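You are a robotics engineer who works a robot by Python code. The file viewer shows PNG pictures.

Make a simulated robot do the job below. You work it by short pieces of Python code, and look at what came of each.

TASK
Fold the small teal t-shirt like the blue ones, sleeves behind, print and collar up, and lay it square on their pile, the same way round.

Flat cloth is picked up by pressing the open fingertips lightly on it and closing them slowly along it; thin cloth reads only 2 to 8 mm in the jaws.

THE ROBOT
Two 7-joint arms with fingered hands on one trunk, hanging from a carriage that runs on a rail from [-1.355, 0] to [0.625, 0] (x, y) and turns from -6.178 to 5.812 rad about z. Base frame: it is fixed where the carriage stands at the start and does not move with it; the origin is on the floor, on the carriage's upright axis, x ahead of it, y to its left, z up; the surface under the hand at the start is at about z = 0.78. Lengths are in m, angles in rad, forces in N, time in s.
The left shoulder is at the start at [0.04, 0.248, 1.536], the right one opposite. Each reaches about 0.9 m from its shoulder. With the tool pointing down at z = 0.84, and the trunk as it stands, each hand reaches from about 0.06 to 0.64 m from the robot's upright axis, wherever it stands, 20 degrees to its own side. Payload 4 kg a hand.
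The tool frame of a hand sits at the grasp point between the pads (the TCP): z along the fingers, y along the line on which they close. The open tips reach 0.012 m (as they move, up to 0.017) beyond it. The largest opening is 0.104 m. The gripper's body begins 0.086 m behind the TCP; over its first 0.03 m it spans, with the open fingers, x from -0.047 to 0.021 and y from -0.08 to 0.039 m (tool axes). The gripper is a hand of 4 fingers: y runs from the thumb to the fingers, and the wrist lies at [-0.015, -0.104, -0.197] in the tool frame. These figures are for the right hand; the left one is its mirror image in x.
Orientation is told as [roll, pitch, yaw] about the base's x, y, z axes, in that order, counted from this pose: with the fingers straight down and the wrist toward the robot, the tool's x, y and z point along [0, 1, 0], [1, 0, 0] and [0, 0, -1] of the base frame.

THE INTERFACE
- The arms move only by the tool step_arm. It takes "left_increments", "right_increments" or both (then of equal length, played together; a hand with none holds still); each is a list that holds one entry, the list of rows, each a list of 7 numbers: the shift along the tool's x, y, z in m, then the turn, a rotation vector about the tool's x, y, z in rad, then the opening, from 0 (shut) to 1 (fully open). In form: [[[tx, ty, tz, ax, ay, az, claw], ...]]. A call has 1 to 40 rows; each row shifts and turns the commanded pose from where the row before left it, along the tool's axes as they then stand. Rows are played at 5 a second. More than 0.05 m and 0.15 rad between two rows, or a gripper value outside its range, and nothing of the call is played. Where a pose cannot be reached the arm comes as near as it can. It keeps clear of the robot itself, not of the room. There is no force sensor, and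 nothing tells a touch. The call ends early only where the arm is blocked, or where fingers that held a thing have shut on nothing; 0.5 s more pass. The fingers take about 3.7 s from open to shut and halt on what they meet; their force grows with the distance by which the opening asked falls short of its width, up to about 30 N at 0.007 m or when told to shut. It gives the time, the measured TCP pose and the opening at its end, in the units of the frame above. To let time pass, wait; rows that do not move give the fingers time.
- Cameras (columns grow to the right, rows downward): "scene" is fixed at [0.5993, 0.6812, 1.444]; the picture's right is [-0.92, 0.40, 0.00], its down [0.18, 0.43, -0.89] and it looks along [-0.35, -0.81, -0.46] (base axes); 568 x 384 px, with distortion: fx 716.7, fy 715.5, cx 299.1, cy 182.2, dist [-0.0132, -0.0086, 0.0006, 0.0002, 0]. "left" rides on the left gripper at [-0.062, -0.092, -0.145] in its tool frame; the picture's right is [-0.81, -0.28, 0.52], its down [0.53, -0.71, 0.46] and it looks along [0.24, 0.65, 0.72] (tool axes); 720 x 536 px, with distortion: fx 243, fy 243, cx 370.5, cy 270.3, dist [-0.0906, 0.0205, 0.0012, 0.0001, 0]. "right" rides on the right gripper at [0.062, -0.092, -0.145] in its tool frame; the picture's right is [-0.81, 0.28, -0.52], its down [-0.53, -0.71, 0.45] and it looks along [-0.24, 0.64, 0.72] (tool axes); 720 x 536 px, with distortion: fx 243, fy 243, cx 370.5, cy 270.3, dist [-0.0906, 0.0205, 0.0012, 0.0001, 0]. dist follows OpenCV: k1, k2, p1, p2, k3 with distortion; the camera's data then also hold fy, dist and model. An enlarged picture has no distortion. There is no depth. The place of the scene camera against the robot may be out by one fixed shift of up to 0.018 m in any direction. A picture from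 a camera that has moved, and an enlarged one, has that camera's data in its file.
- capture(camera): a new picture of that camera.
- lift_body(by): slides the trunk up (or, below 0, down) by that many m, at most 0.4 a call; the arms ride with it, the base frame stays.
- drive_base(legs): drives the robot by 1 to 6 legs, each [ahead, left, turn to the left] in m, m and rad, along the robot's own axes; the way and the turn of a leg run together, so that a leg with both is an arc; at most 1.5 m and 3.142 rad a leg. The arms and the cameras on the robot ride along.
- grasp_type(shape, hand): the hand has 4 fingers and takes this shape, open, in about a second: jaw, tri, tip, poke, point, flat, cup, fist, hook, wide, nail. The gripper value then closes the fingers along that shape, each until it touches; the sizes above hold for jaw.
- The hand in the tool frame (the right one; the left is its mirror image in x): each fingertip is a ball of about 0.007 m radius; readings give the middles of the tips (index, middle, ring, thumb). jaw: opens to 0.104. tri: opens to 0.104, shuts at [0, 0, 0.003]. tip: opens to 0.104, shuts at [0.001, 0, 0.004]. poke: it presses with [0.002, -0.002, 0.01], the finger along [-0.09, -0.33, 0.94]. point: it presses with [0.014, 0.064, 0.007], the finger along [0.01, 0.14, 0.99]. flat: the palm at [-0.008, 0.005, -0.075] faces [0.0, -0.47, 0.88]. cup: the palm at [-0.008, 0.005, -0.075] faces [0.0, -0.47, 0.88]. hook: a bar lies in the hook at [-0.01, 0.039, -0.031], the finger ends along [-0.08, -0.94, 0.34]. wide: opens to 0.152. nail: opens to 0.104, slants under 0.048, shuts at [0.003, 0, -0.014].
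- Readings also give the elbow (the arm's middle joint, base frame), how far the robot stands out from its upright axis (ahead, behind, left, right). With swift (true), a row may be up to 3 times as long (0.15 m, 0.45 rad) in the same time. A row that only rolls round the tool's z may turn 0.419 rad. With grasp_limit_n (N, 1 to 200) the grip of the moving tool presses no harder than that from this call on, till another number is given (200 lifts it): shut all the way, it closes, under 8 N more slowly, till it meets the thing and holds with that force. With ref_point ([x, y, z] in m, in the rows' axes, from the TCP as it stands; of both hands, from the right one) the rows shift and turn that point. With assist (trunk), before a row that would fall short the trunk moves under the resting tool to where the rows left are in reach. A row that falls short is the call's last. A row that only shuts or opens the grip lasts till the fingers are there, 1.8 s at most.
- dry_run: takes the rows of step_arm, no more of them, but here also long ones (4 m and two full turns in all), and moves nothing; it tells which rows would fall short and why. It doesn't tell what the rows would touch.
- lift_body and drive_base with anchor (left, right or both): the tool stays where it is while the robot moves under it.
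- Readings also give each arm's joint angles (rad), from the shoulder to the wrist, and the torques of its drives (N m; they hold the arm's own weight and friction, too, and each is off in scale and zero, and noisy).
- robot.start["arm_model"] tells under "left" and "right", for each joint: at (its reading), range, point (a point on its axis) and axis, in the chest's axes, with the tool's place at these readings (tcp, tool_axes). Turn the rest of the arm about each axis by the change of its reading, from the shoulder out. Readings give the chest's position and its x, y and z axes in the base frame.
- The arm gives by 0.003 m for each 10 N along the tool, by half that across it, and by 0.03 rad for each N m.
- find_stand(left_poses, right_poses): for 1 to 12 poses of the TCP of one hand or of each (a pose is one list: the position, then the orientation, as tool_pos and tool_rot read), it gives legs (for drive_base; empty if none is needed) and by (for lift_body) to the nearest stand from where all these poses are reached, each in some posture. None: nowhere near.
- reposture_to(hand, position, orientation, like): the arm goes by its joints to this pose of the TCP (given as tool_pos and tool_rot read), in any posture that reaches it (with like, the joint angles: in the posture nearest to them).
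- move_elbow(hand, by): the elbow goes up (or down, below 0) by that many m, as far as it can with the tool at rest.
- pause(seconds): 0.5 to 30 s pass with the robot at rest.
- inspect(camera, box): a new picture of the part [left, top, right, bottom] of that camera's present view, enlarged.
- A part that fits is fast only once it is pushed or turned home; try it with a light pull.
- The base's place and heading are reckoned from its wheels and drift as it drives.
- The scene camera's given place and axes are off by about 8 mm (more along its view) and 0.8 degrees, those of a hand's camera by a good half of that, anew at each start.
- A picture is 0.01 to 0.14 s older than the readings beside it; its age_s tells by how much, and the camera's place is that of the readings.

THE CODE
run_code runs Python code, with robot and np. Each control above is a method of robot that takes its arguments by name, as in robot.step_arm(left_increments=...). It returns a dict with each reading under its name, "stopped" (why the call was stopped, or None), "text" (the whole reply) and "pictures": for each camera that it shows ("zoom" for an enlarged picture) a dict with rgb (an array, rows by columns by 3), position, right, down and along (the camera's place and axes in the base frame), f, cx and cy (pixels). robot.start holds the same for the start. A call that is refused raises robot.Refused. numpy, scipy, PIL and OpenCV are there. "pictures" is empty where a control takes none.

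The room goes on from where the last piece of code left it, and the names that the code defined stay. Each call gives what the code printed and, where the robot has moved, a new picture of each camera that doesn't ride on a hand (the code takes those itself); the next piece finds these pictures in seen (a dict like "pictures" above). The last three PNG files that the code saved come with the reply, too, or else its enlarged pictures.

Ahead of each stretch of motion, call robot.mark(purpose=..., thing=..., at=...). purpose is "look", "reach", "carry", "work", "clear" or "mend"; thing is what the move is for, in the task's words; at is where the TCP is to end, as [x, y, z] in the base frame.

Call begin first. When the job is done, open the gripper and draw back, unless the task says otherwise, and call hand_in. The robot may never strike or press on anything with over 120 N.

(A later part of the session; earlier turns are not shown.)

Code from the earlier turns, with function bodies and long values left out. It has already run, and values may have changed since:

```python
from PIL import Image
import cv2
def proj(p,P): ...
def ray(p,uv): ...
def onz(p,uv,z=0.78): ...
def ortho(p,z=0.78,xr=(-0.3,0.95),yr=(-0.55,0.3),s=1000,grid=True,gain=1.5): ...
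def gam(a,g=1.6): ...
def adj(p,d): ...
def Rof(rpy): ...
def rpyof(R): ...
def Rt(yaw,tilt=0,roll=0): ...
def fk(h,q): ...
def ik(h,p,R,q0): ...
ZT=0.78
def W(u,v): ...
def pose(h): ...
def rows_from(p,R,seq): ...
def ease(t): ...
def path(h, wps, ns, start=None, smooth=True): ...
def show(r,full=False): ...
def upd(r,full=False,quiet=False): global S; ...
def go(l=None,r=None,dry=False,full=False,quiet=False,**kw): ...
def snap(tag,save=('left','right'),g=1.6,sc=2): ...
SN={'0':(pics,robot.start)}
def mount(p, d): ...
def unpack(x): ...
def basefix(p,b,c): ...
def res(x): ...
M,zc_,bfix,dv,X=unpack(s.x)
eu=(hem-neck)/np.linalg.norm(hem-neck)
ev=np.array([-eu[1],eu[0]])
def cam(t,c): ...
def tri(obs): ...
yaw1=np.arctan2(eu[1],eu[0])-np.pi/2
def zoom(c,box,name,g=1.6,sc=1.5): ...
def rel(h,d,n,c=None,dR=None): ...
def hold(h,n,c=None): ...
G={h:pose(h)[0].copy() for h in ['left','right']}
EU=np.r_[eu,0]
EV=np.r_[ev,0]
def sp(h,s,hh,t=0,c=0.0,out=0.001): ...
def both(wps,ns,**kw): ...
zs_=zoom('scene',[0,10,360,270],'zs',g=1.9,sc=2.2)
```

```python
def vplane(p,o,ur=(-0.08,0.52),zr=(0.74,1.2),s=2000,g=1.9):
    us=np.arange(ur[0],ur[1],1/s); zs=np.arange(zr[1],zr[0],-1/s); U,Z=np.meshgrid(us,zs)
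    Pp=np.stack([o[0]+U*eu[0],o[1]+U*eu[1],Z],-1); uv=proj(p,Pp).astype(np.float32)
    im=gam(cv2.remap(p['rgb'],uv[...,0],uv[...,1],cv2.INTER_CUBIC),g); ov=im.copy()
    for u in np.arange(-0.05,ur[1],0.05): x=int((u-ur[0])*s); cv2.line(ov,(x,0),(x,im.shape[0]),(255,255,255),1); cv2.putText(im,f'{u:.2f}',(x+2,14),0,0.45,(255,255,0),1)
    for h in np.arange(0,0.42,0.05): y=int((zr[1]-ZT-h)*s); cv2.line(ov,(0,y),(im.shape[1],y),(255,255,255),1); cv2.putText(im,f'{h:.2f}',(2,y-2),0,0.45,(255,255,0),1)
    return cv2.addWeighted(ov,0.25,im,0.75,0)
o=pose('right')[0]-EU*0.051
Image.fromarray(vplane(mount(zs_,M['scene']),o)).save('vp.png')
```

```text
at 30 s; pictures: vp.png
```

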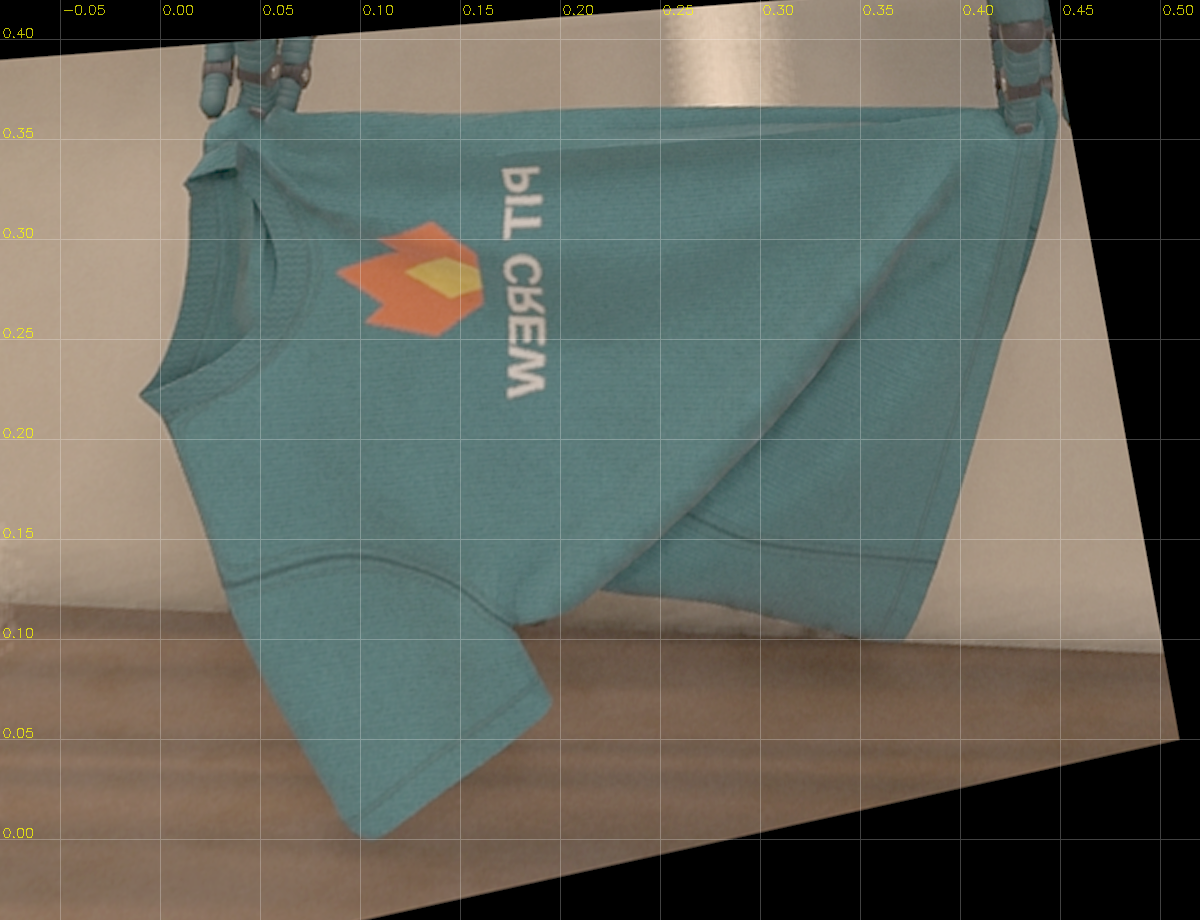

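```python
D1=np.linalg.norm((pose('left')[0]-pose('right')[0])[:2]); print(D1)
def bar(h,x,y,hh,ax=0.0,t=0.0,c=0.0,D=None):
    # right hand at (x,y); left hand D farther along the direction ax
    D=D1 if D is None else D
    p=np.array([x,y,ZT+hh])+(np.array([np.cos(ax),np.sin(ax),0])*D if h=='left' else 0)
    return (p,Rt(ax-np.pi/2,t),c)
def both(wps,ns,**kw): return [path(h,[bar(h,*w) for w in wps],ns,**kw) for h in ['left','right']]
WP=[(0.26,-0.355,0.37),(0.245,-0.29,0.315),(0.195,-0.225,0.255),(0.175,-0.11,0.14,0,-0.1),(0.16,0.01,0.022,0,-0.3)]
go(*both(WP,[7,5,5,7,8]),dry=True)
```

```text
0.3815732826076794
left hand would fall short: row 30, 31, 32 (row 30: the arm is stretched; short by 0.01 m and 0.017 rad; the last pose is in reach with the trunk moved by -0.1 m; with assist the robot looks for a place from which the rows are in reach)
right hand would fall short: row 31, 32 (row 31: joint 7 at its end (1 is at the shoulder); short by 0.012 m and 0.017 rad; the last pose is in reach with the trunk moved by -0.1 m; with assist the robot looks for a place from which the rows are in reach)
left fingertips at the last pose, as now bent (base frame): [[0.539, -0.003, 0.801], [0.553, -0.001, 0.801], [0.571, 0.002, 0.803], [0.543, 0.011, 0.8]]
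right fingertips at the last pose, as now bent (base frame): [[0.169, 0.002, 0.799], [0.15, -0.005, 0.799], [0.135, 0.005, 0.801], [0.16, 0.006, 0.803]]
at 30 s; pictures: scene
```

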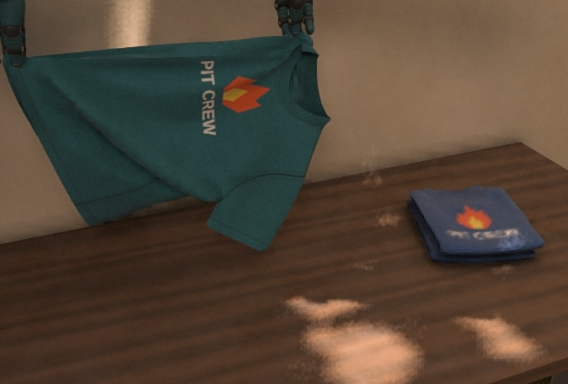

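```python
for t,y in [(0,0.01),(-0.1,0.0)]:
    WP=[(0.26,-0.355,0.37),(0.245,-0.29,0.315),(0.195,-0.225,0.255),(0.175,-0.11,0.14,0,t/2),(0.16,y,0.022,0,t)]
    go(*both(WP,[7,5,5,7,8]),dry=True)
```

```text
every row is in reach
left fingertips at the last pose, as now bent (base frame): [[0.539, -0.003, 0.798], [0.553, 0.0, 0.798], [0.571, 0.002, 0.801], [0.543, 0.011, 0.801]]
right fingertips at the last pose, as now bent (base frame): [[0.169, 0.003, 0.797], [0.15, -0.004, 0.795], [0.135, 0.005, 0.8], [0.16, 0.005, 0.802]]
every row is in reach
left fingertips at the last pose, as now bent (base frame): [[0.539, -0.013, 0.799], [0.553, -0.01, 0.799], [0.571, -0.008, 0.802], [0.543, 0.001, 0.801]]
right fingertips at the last pose, as now bent (base frame): [[0.169, -0.007, 0.798], [0.15, -0.015, 0.797], [0.135, -0.005, 0.801], [0.16, -0.005, 0.803]]
at 30 s; pictures: scene
```

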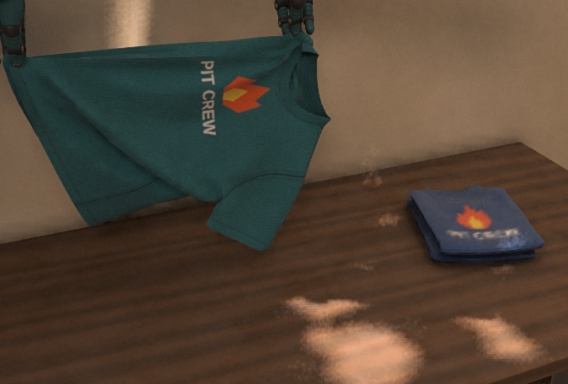

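```python
robot.mark(purpose='work',thing='teal t-shirt: lay it face down with one side and sleeve folded onto its back',at=[0.16,0.0,0.802])
WP=[(0.26,-0.355,0.37),(0.245,-0.29,0.315),(0.195,-0.225,0.255),(0.183,-0.165,0.195)]
go(*both(WP,[8,6,5,5]),full=True)
P=snap('f'); zs_=zoom('scene',[20,120,400,384],'zs',g=1.9,sc=2.2)
```

```text
t 35.7 stopped None base [0.3923, 0.0006, -1.634] chest z 1.6271 out [0.25, 0.23, 0.46, 0.51]
left [0.565, -0.1652, 0.9742] [0.003, -0.005, -1.576] w 0.0073 elbow [0.787, 0.1179, 1.395]
   q [-0.757, 0.485, -0.569, 1.836, -0.916, -0.675, 1.421] 
   tq [-3.79, 2.64, -0.16, 4.69, -0.49, -0.2, 0.02] 
   tips [[-0.004, 0.012, 0.0032], [0.0106, 0.0083, 0.0019], [0.0279, 0.0062, -0.0003], [-0.0007, -0.0022, 0.0003]]
right [0.1843, -0.1652, 0.9742] [0.003, -0.003, -1.569] w 0.0024 elbow [-0.03, 0.1271, 1.3951]
   q [-0.63, 0.653, -0.668, 1.843, -0.78, -0.654, 1.395] 
   tq [-2.66, 4.25, -0.42, 7.27, -0.37, -0.04, 0.03] 
   tips [[0.0076, 0.0062, 0.0027], [-0.0118, 0.0126, 0.0052], [-0.027, 0.0045, 0.0], [-0.0018, 0.0041, -0.0016]]
at 36 s; pictures: scene, f_left.png, f_right.png, zs.png
```

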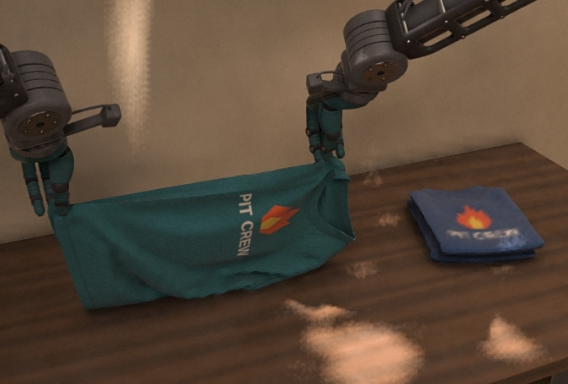

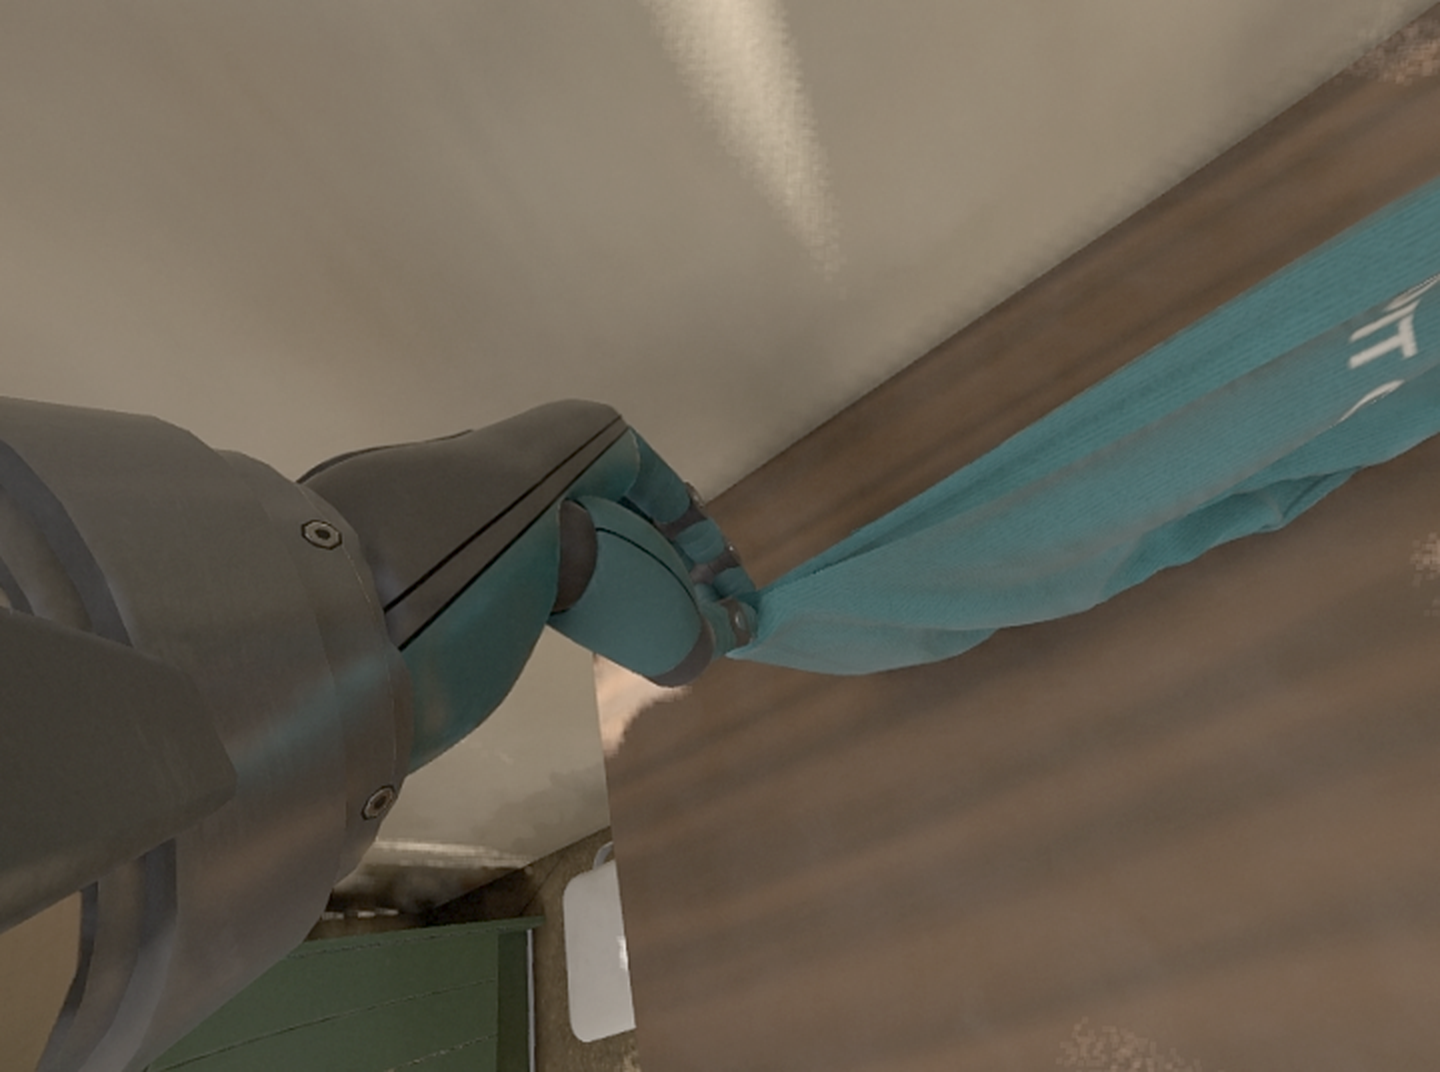

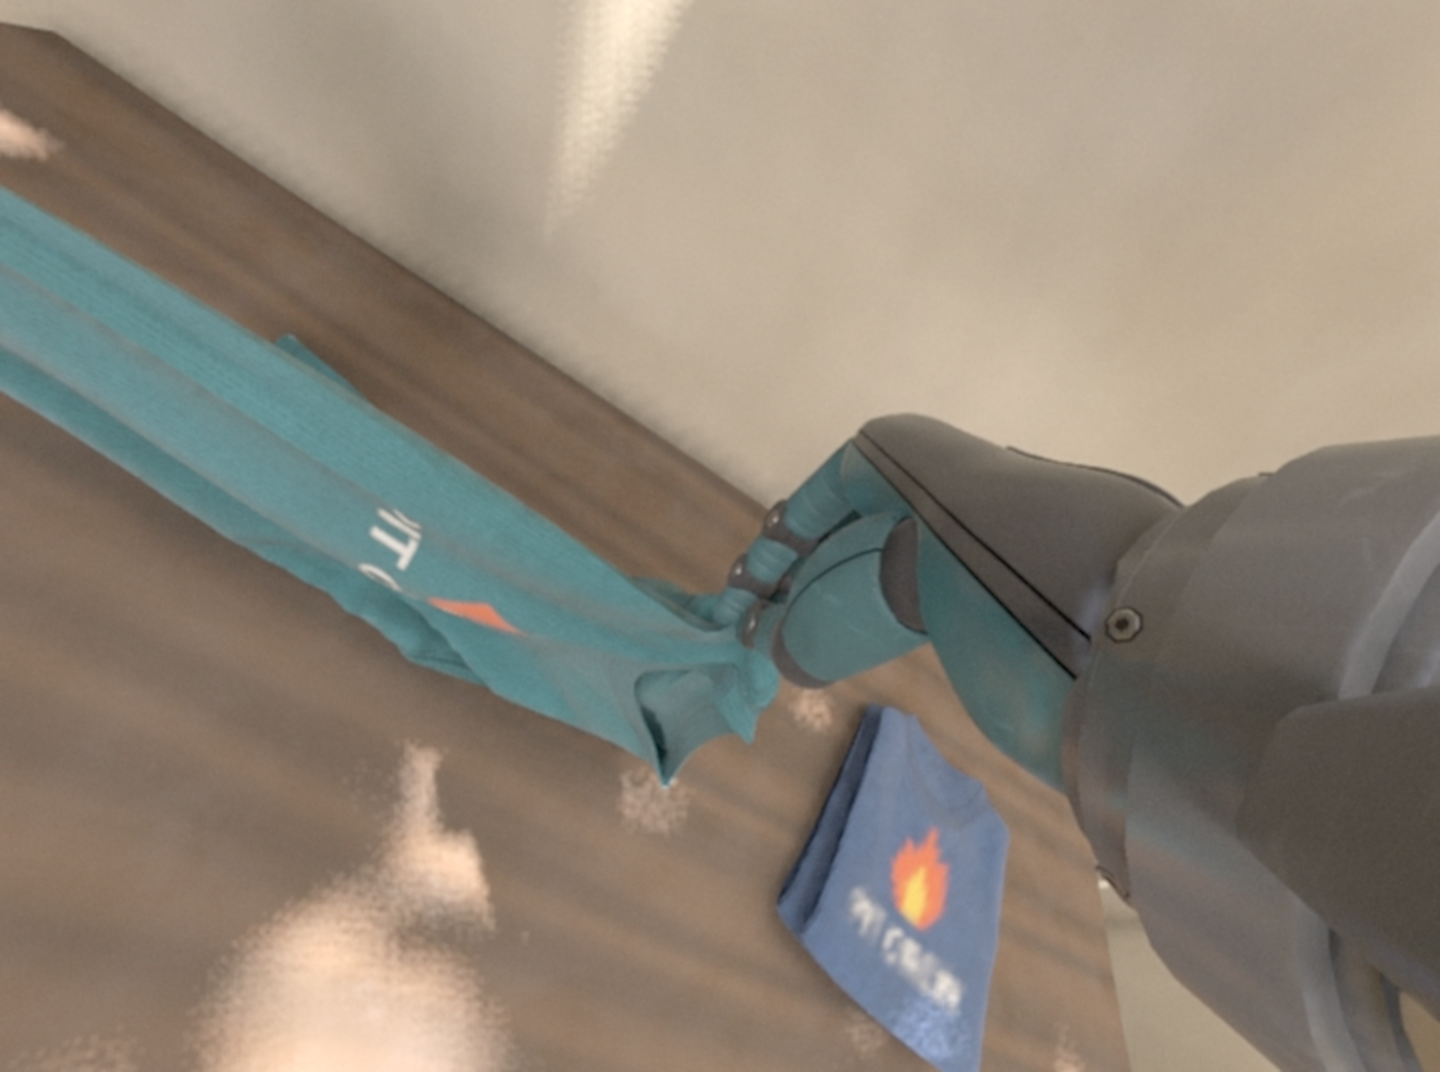

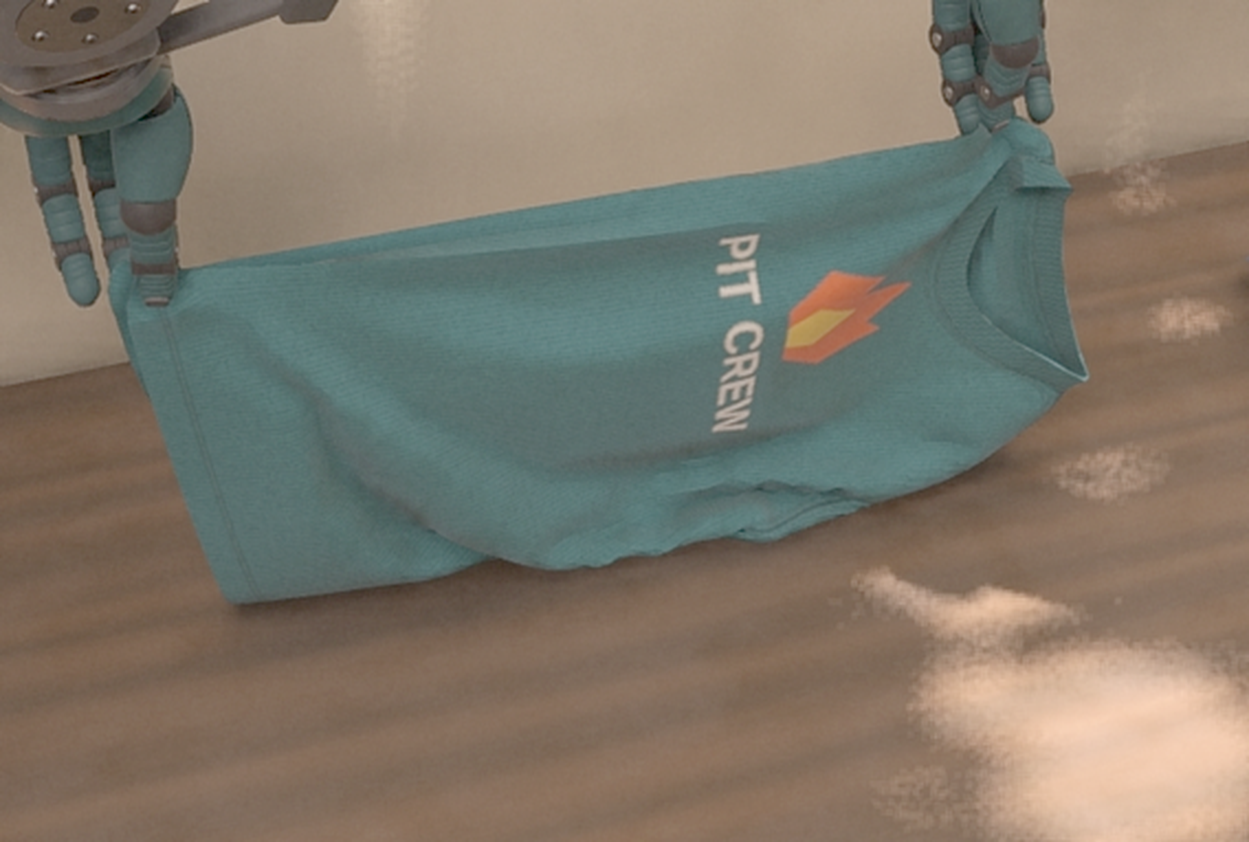

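```python
a=zoom('scene',[170,235,340,320],'z1',g=2.0,sc=2.3); b=zoom('right',[110,150,360,400],'z2',g=2.0,sc=1.6); c=zoom('left',[520,180,720,330],'z3',g=2.0,sc=1.6)
print(onz(mount(SN['f'][0]['right']['position'] is None or SN['f'][0]['right'],M['right']),[(142,168)],0.782))
```

```text
[[ 0.51637352 -0.30019262  0.782     ]]
at 36 s; pictures: z1.png, z2.png, z3.png
```

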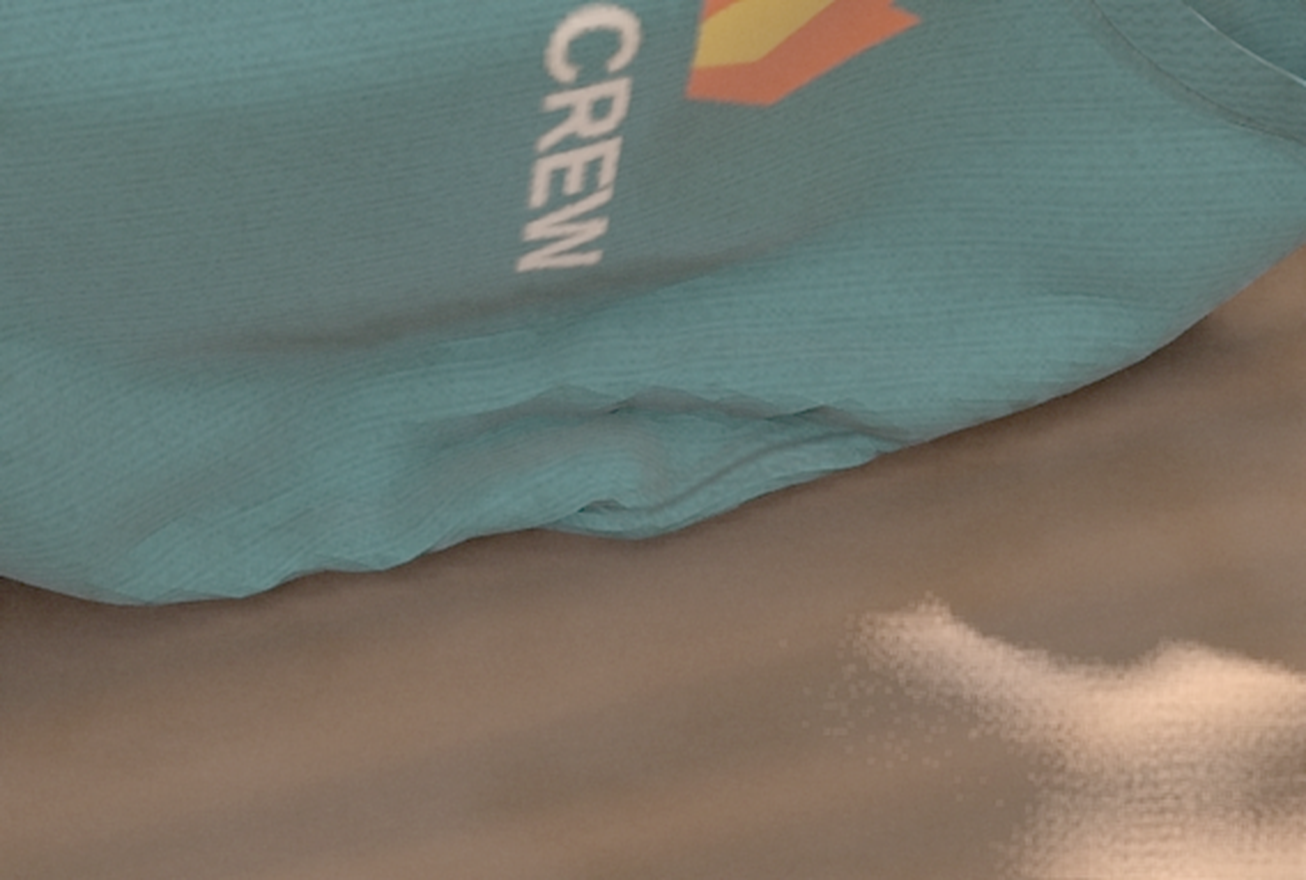

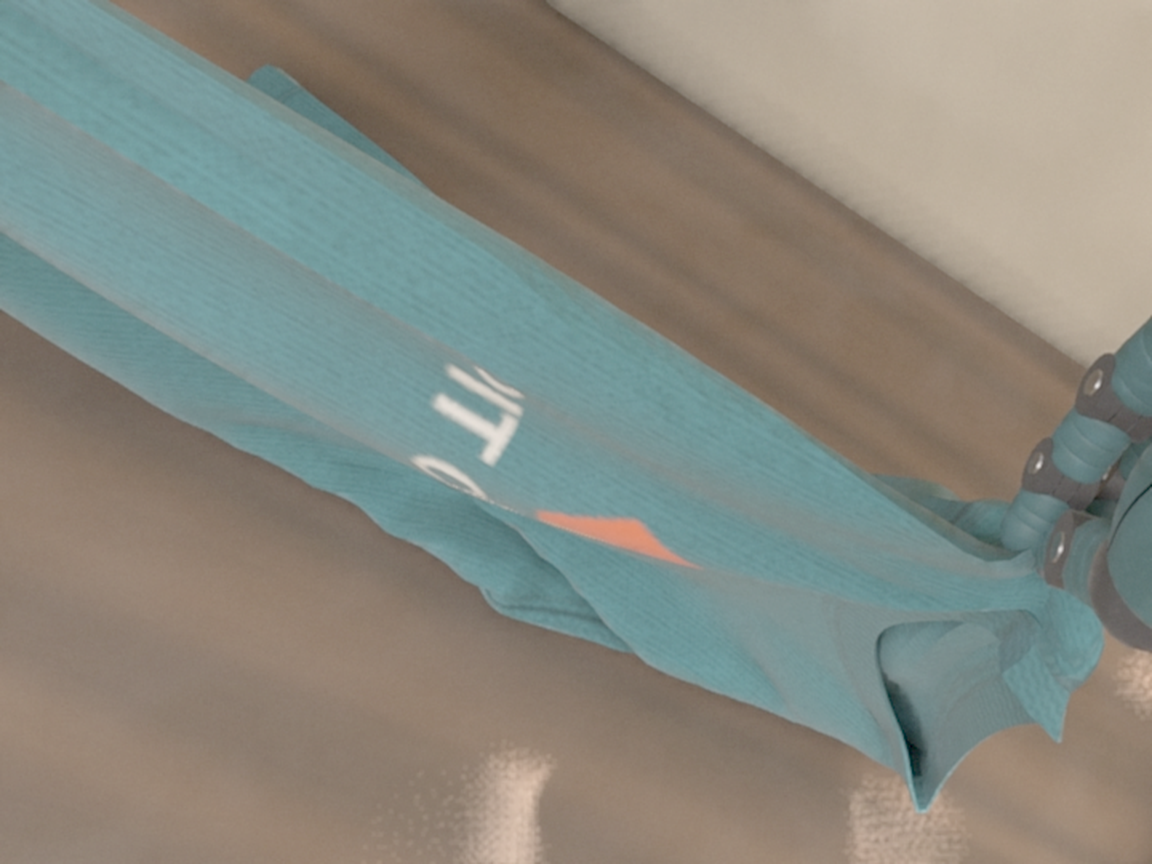

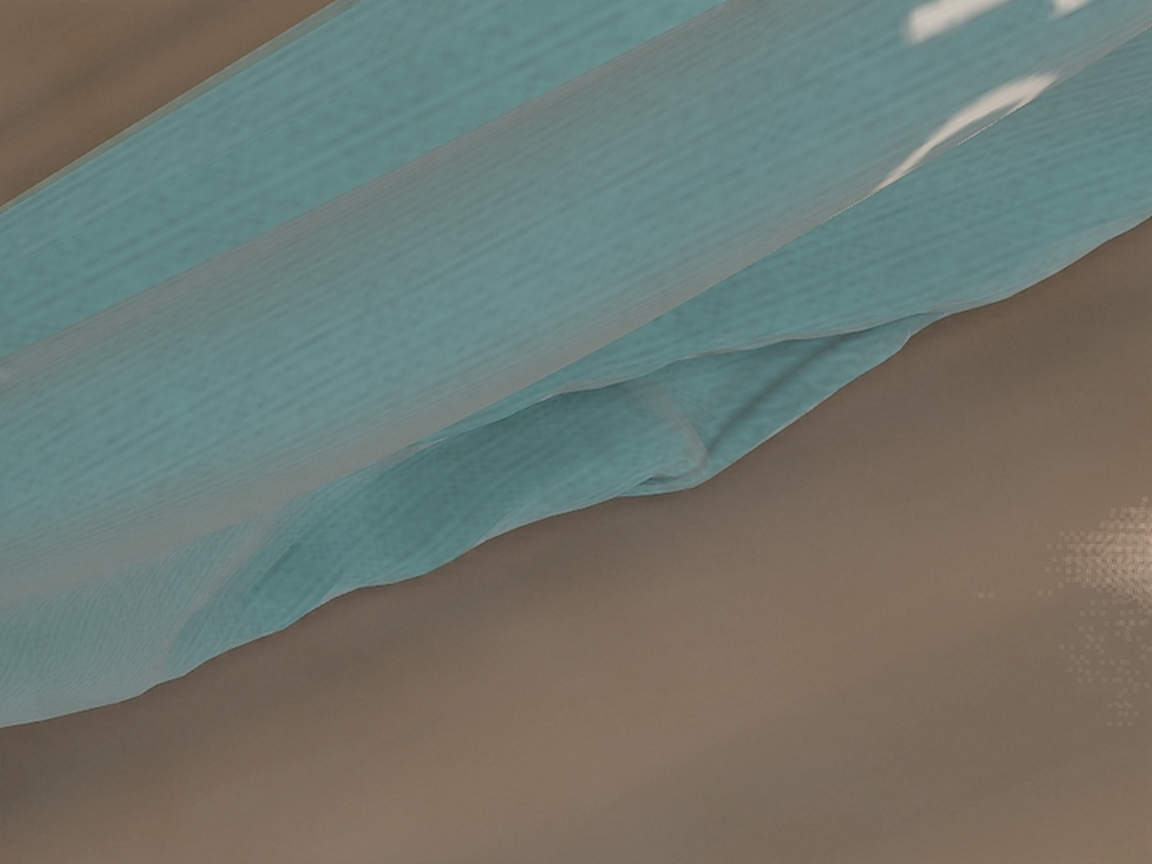

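```python
for t,y in [(0.0,0.05),(0.2,0.06),(0.3,0.08)]:
    WP=[(0.18,-0.06,0.185,0,t/2),(0.175,y-0.04,0.10,0,t),(0.175,y,0.022,0,t)]
    print(t,y); go(*both(WP,[7,6,6]),dry=True)
```

```text
0.0 0.05
every row is in reach
left fingertips at the last pose, as now bent (base frame): [[0.552, 0.038, 0.799], [0.566, 0.041, 0.8], [0.584, 0.043, 0.802], [0.556, 0.052, 0.802]]
right fingertips at the last pose, as now bent (base frame): [[0.182, 0.044, 0.799], [0.163, 0.037, 0.797], [0.148, 0.046, 0.802], [0.173, 0.046, 0.804]]
0.2 0.06
every row is in reach
left fingertips at the last pose, as now bent (base frame): [[0.552, 0.049, 0.797], [0.566, 0.052, 0.799], [0.584, 0.053, 0.801], [0.556, 0.062, 0.803]]
right fingertips at the last pose, as now bent (base frame): [[0.182, 0.054, 0.798], [0.163, 0.048, 0.794], [0.148, 0.056, 0.801], [0.173, 0.055, 0.803]]
0.3 0.08
every row is in reach
left fingertips at the last pose, as now bent (base frame): [[0.552, 0.069, 0.796], [0.566, 0.072, 0.798], [0.584, 0.073, 0.8], [0.556, 0.082, 0.803]]
right fingertips at the last pose, as now bent (base frame): [[0.182, 0.075, 0.797], [0.163, 0.069, 0.793], [0.148, 0.076, 0.8], [0.173, 0.075, 0.802]]
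at 36 s; pictures: scene
```

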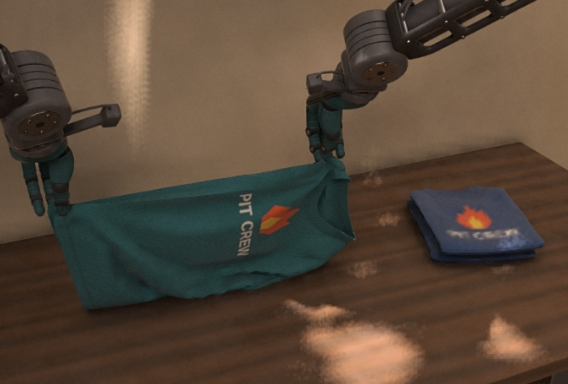

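```python
WP=[(0.18,-0.06,0.185,0,0),(0.175,0.015,0.11,0,0.05)]
go(*both(WP,[7,7]),full=True)
P=snap('g',g=1.9); zs_=zoom('scene',[20,170,400,384],'zs',g=1.9,sc=2.2)
```

```text
t 39.3 stopped None base [0.3923, 0.0006, -1.634] chest z 1.6265 out [0.25, 0.25, 0.42, 0.48]
left [0.5552, 0.0155, 0.8907] [0.0, 0.049, -1.569] w 0.0073 elbow [0.7428, 0.1513, 1.3978]
   q [-0.826, 0.344, -0.696, 1.367, -1.58, -0.672, 2.103] 
   tq [-8.14, 1.39, -1.43, 2.73, -0.31, -0.52, 0.01] 
   tips [[-0.004, 0.012, 0.0032], [0.0102, 0.0084, 0.0032], [0.0279, 0.0062, -0.0003], [-0.0007, -0.0022, 0.0003]]
right [0.1752, 0.014, 0.8897] [0.002, 0.042, -1.571] w 0.0024 elbow [0.009, 0.1719, 1.404]
   q [-0.777, 0.532, -0.728, 1.424, -1.531, -0.59, 2.112] 
   tq [-9.1, 3.59, -2.02, 4.68, -0.23, -0.35, 0.03] 
   tips [[0.0076, 0.0062, 0.0027], [-0.0118, 0.0126, 0.0052], [-0.027, 0.0045, 0.0], [-0.0018, 0.0041, -0.0016]]
at 40 s; pictures: scene, g_left.png, g_right.png, zs.png
```

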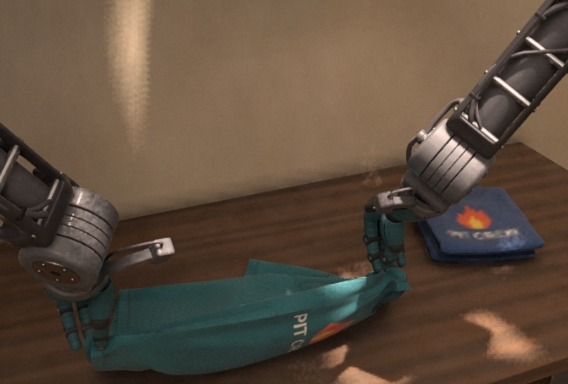

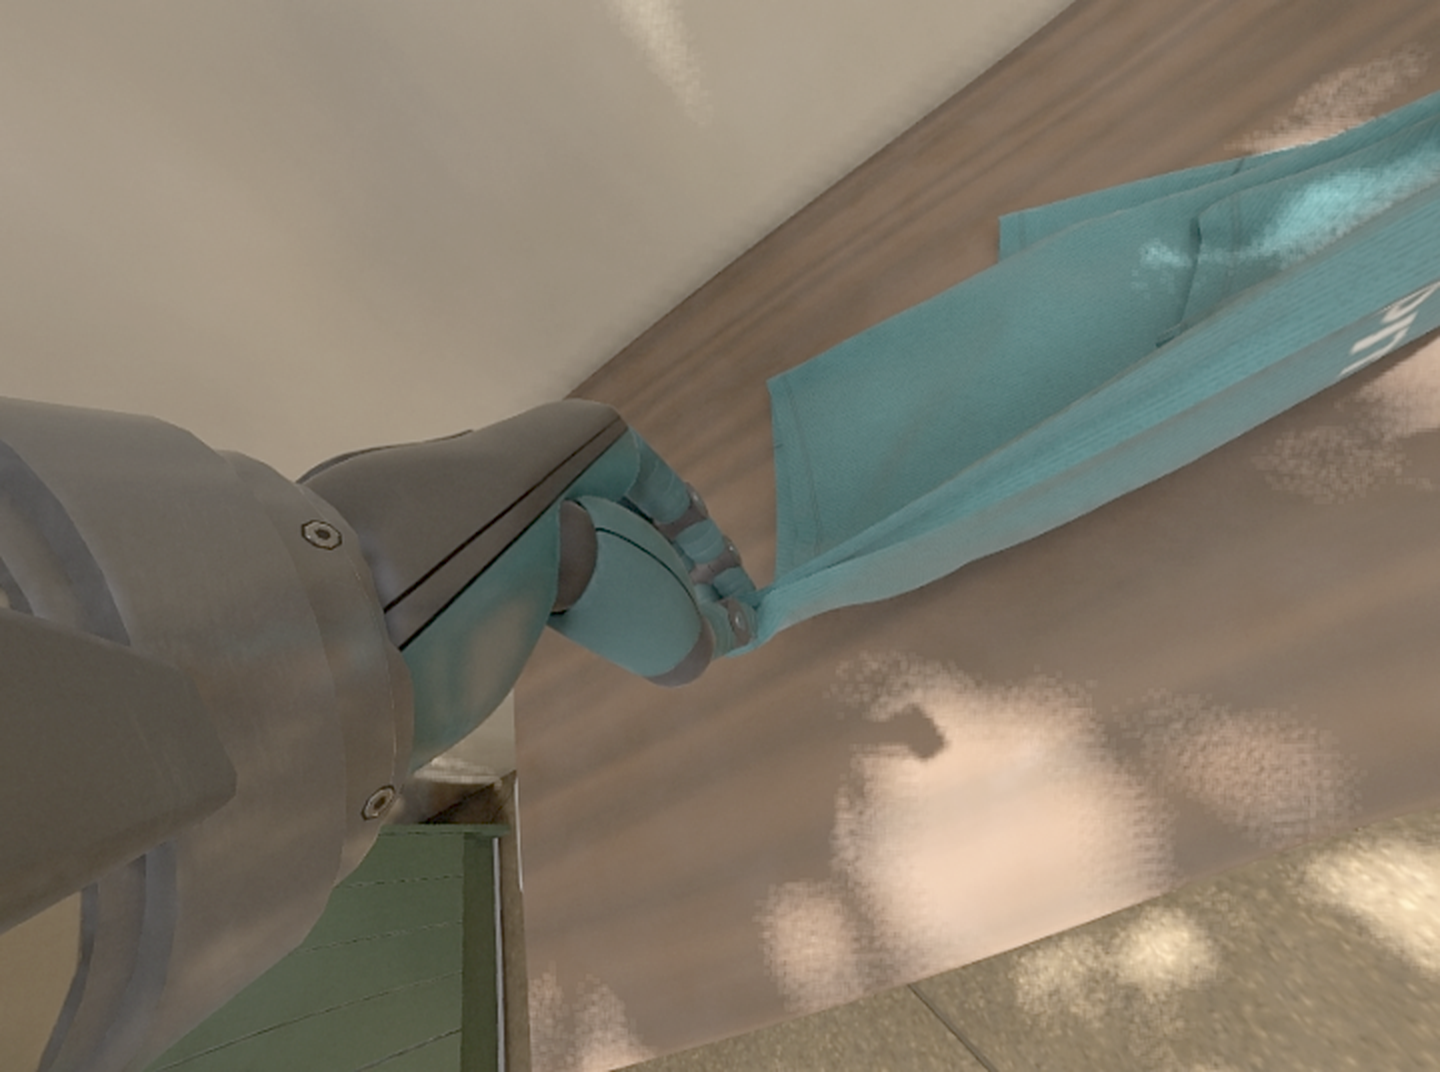

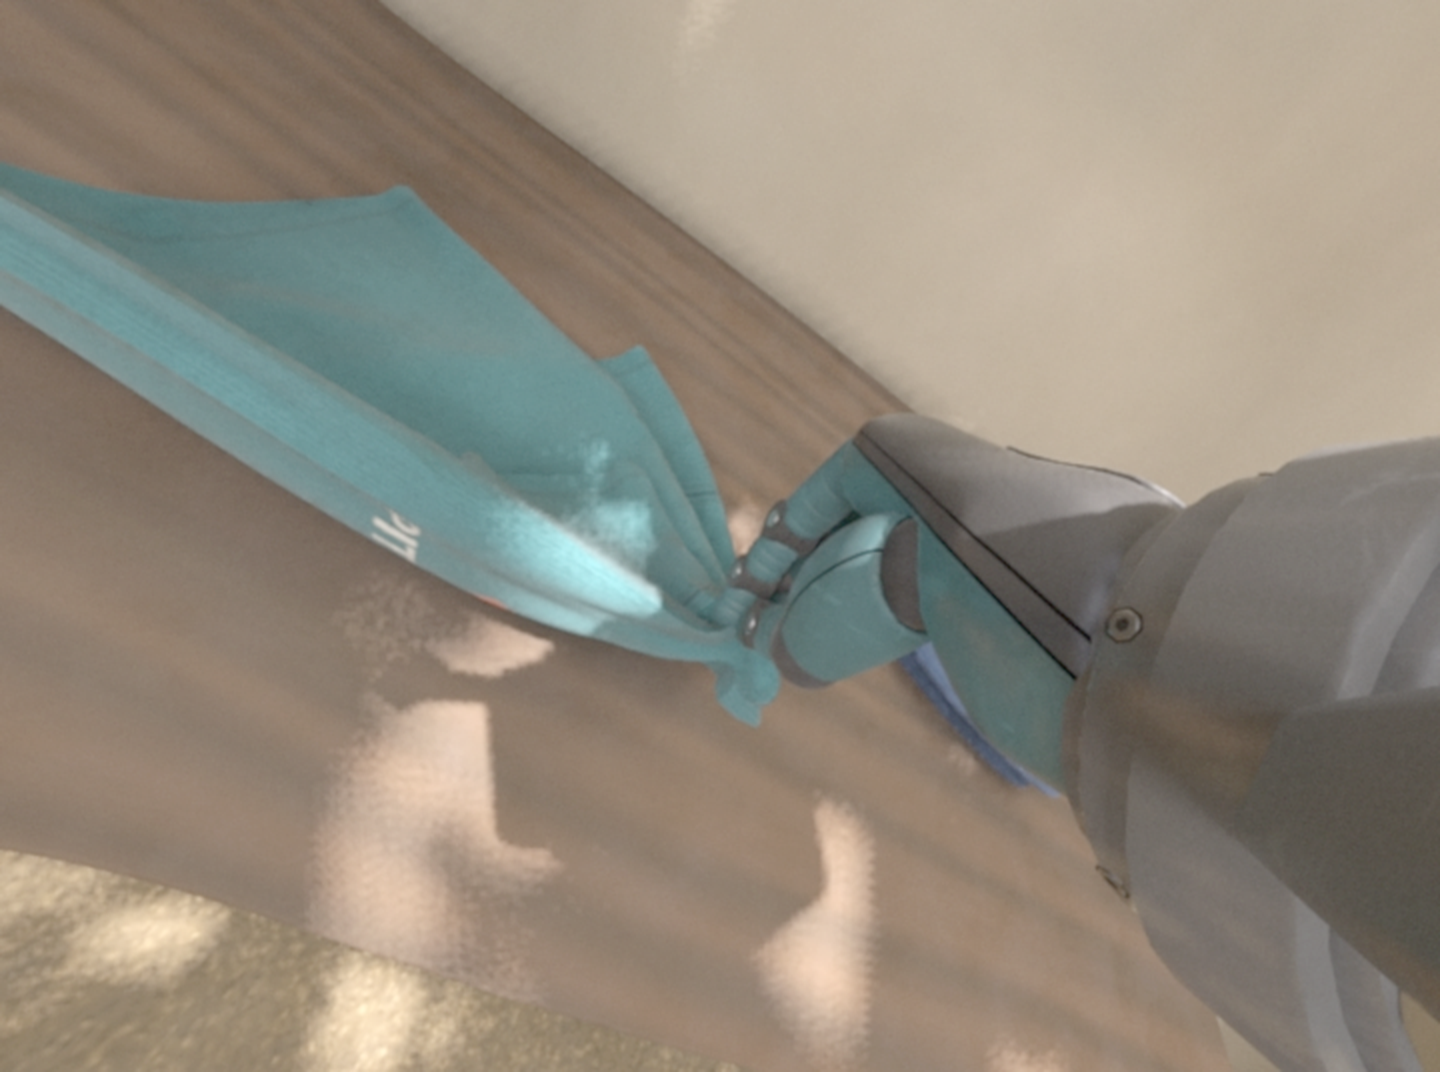

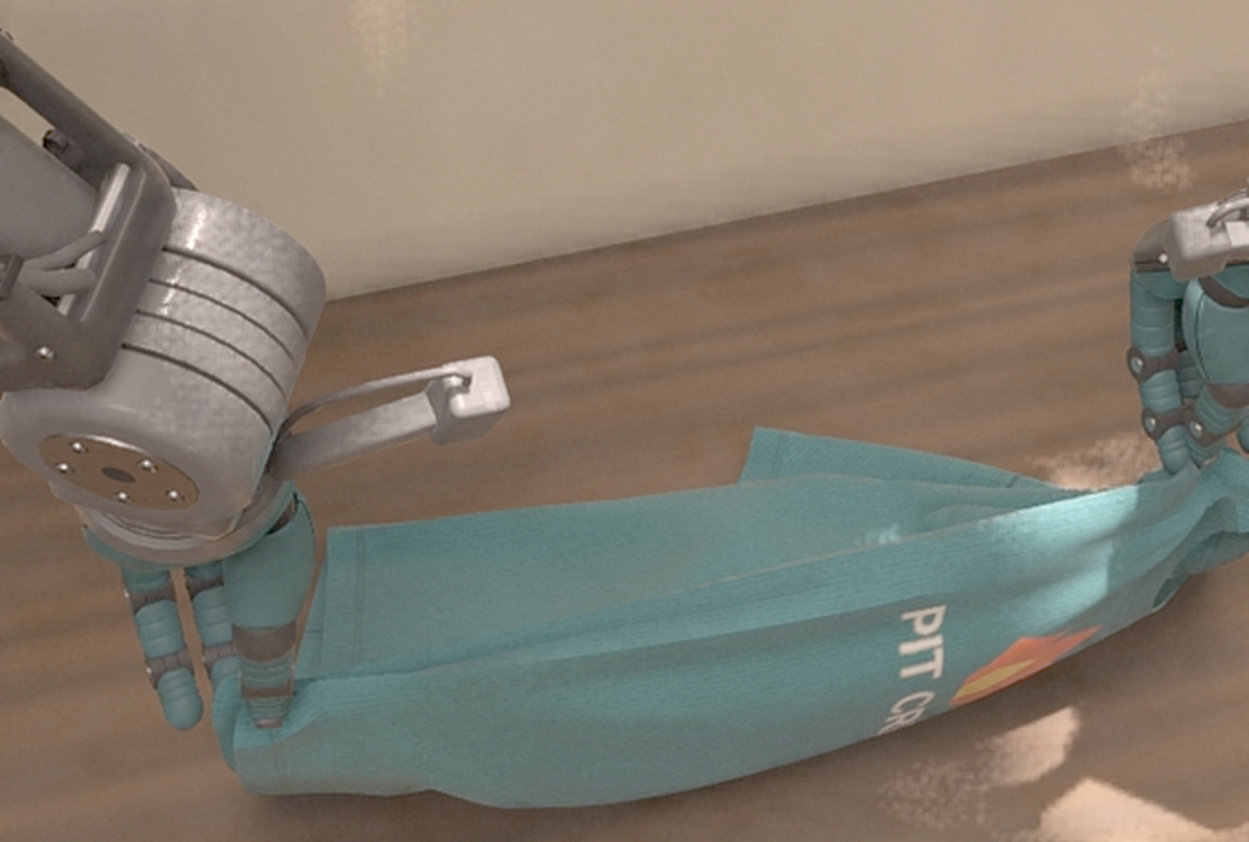

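```python
def orthos(t,cs=('scene','left','right'),z=0.784,xr=(0.0,0.7),yr=(-0.42,0.16),s=1700,g=2.0):
    for c in cs: Image.fromarray(ortho(cam(t,c),z=z,xr=xr,yr=yr,s=s,gain=g)).save(f'o_{t}_{c}.png')
orthos('g')
```

```text
at 40 s; pictures: o_g_scene.png, o_g_left.png, o_g_right.png
```

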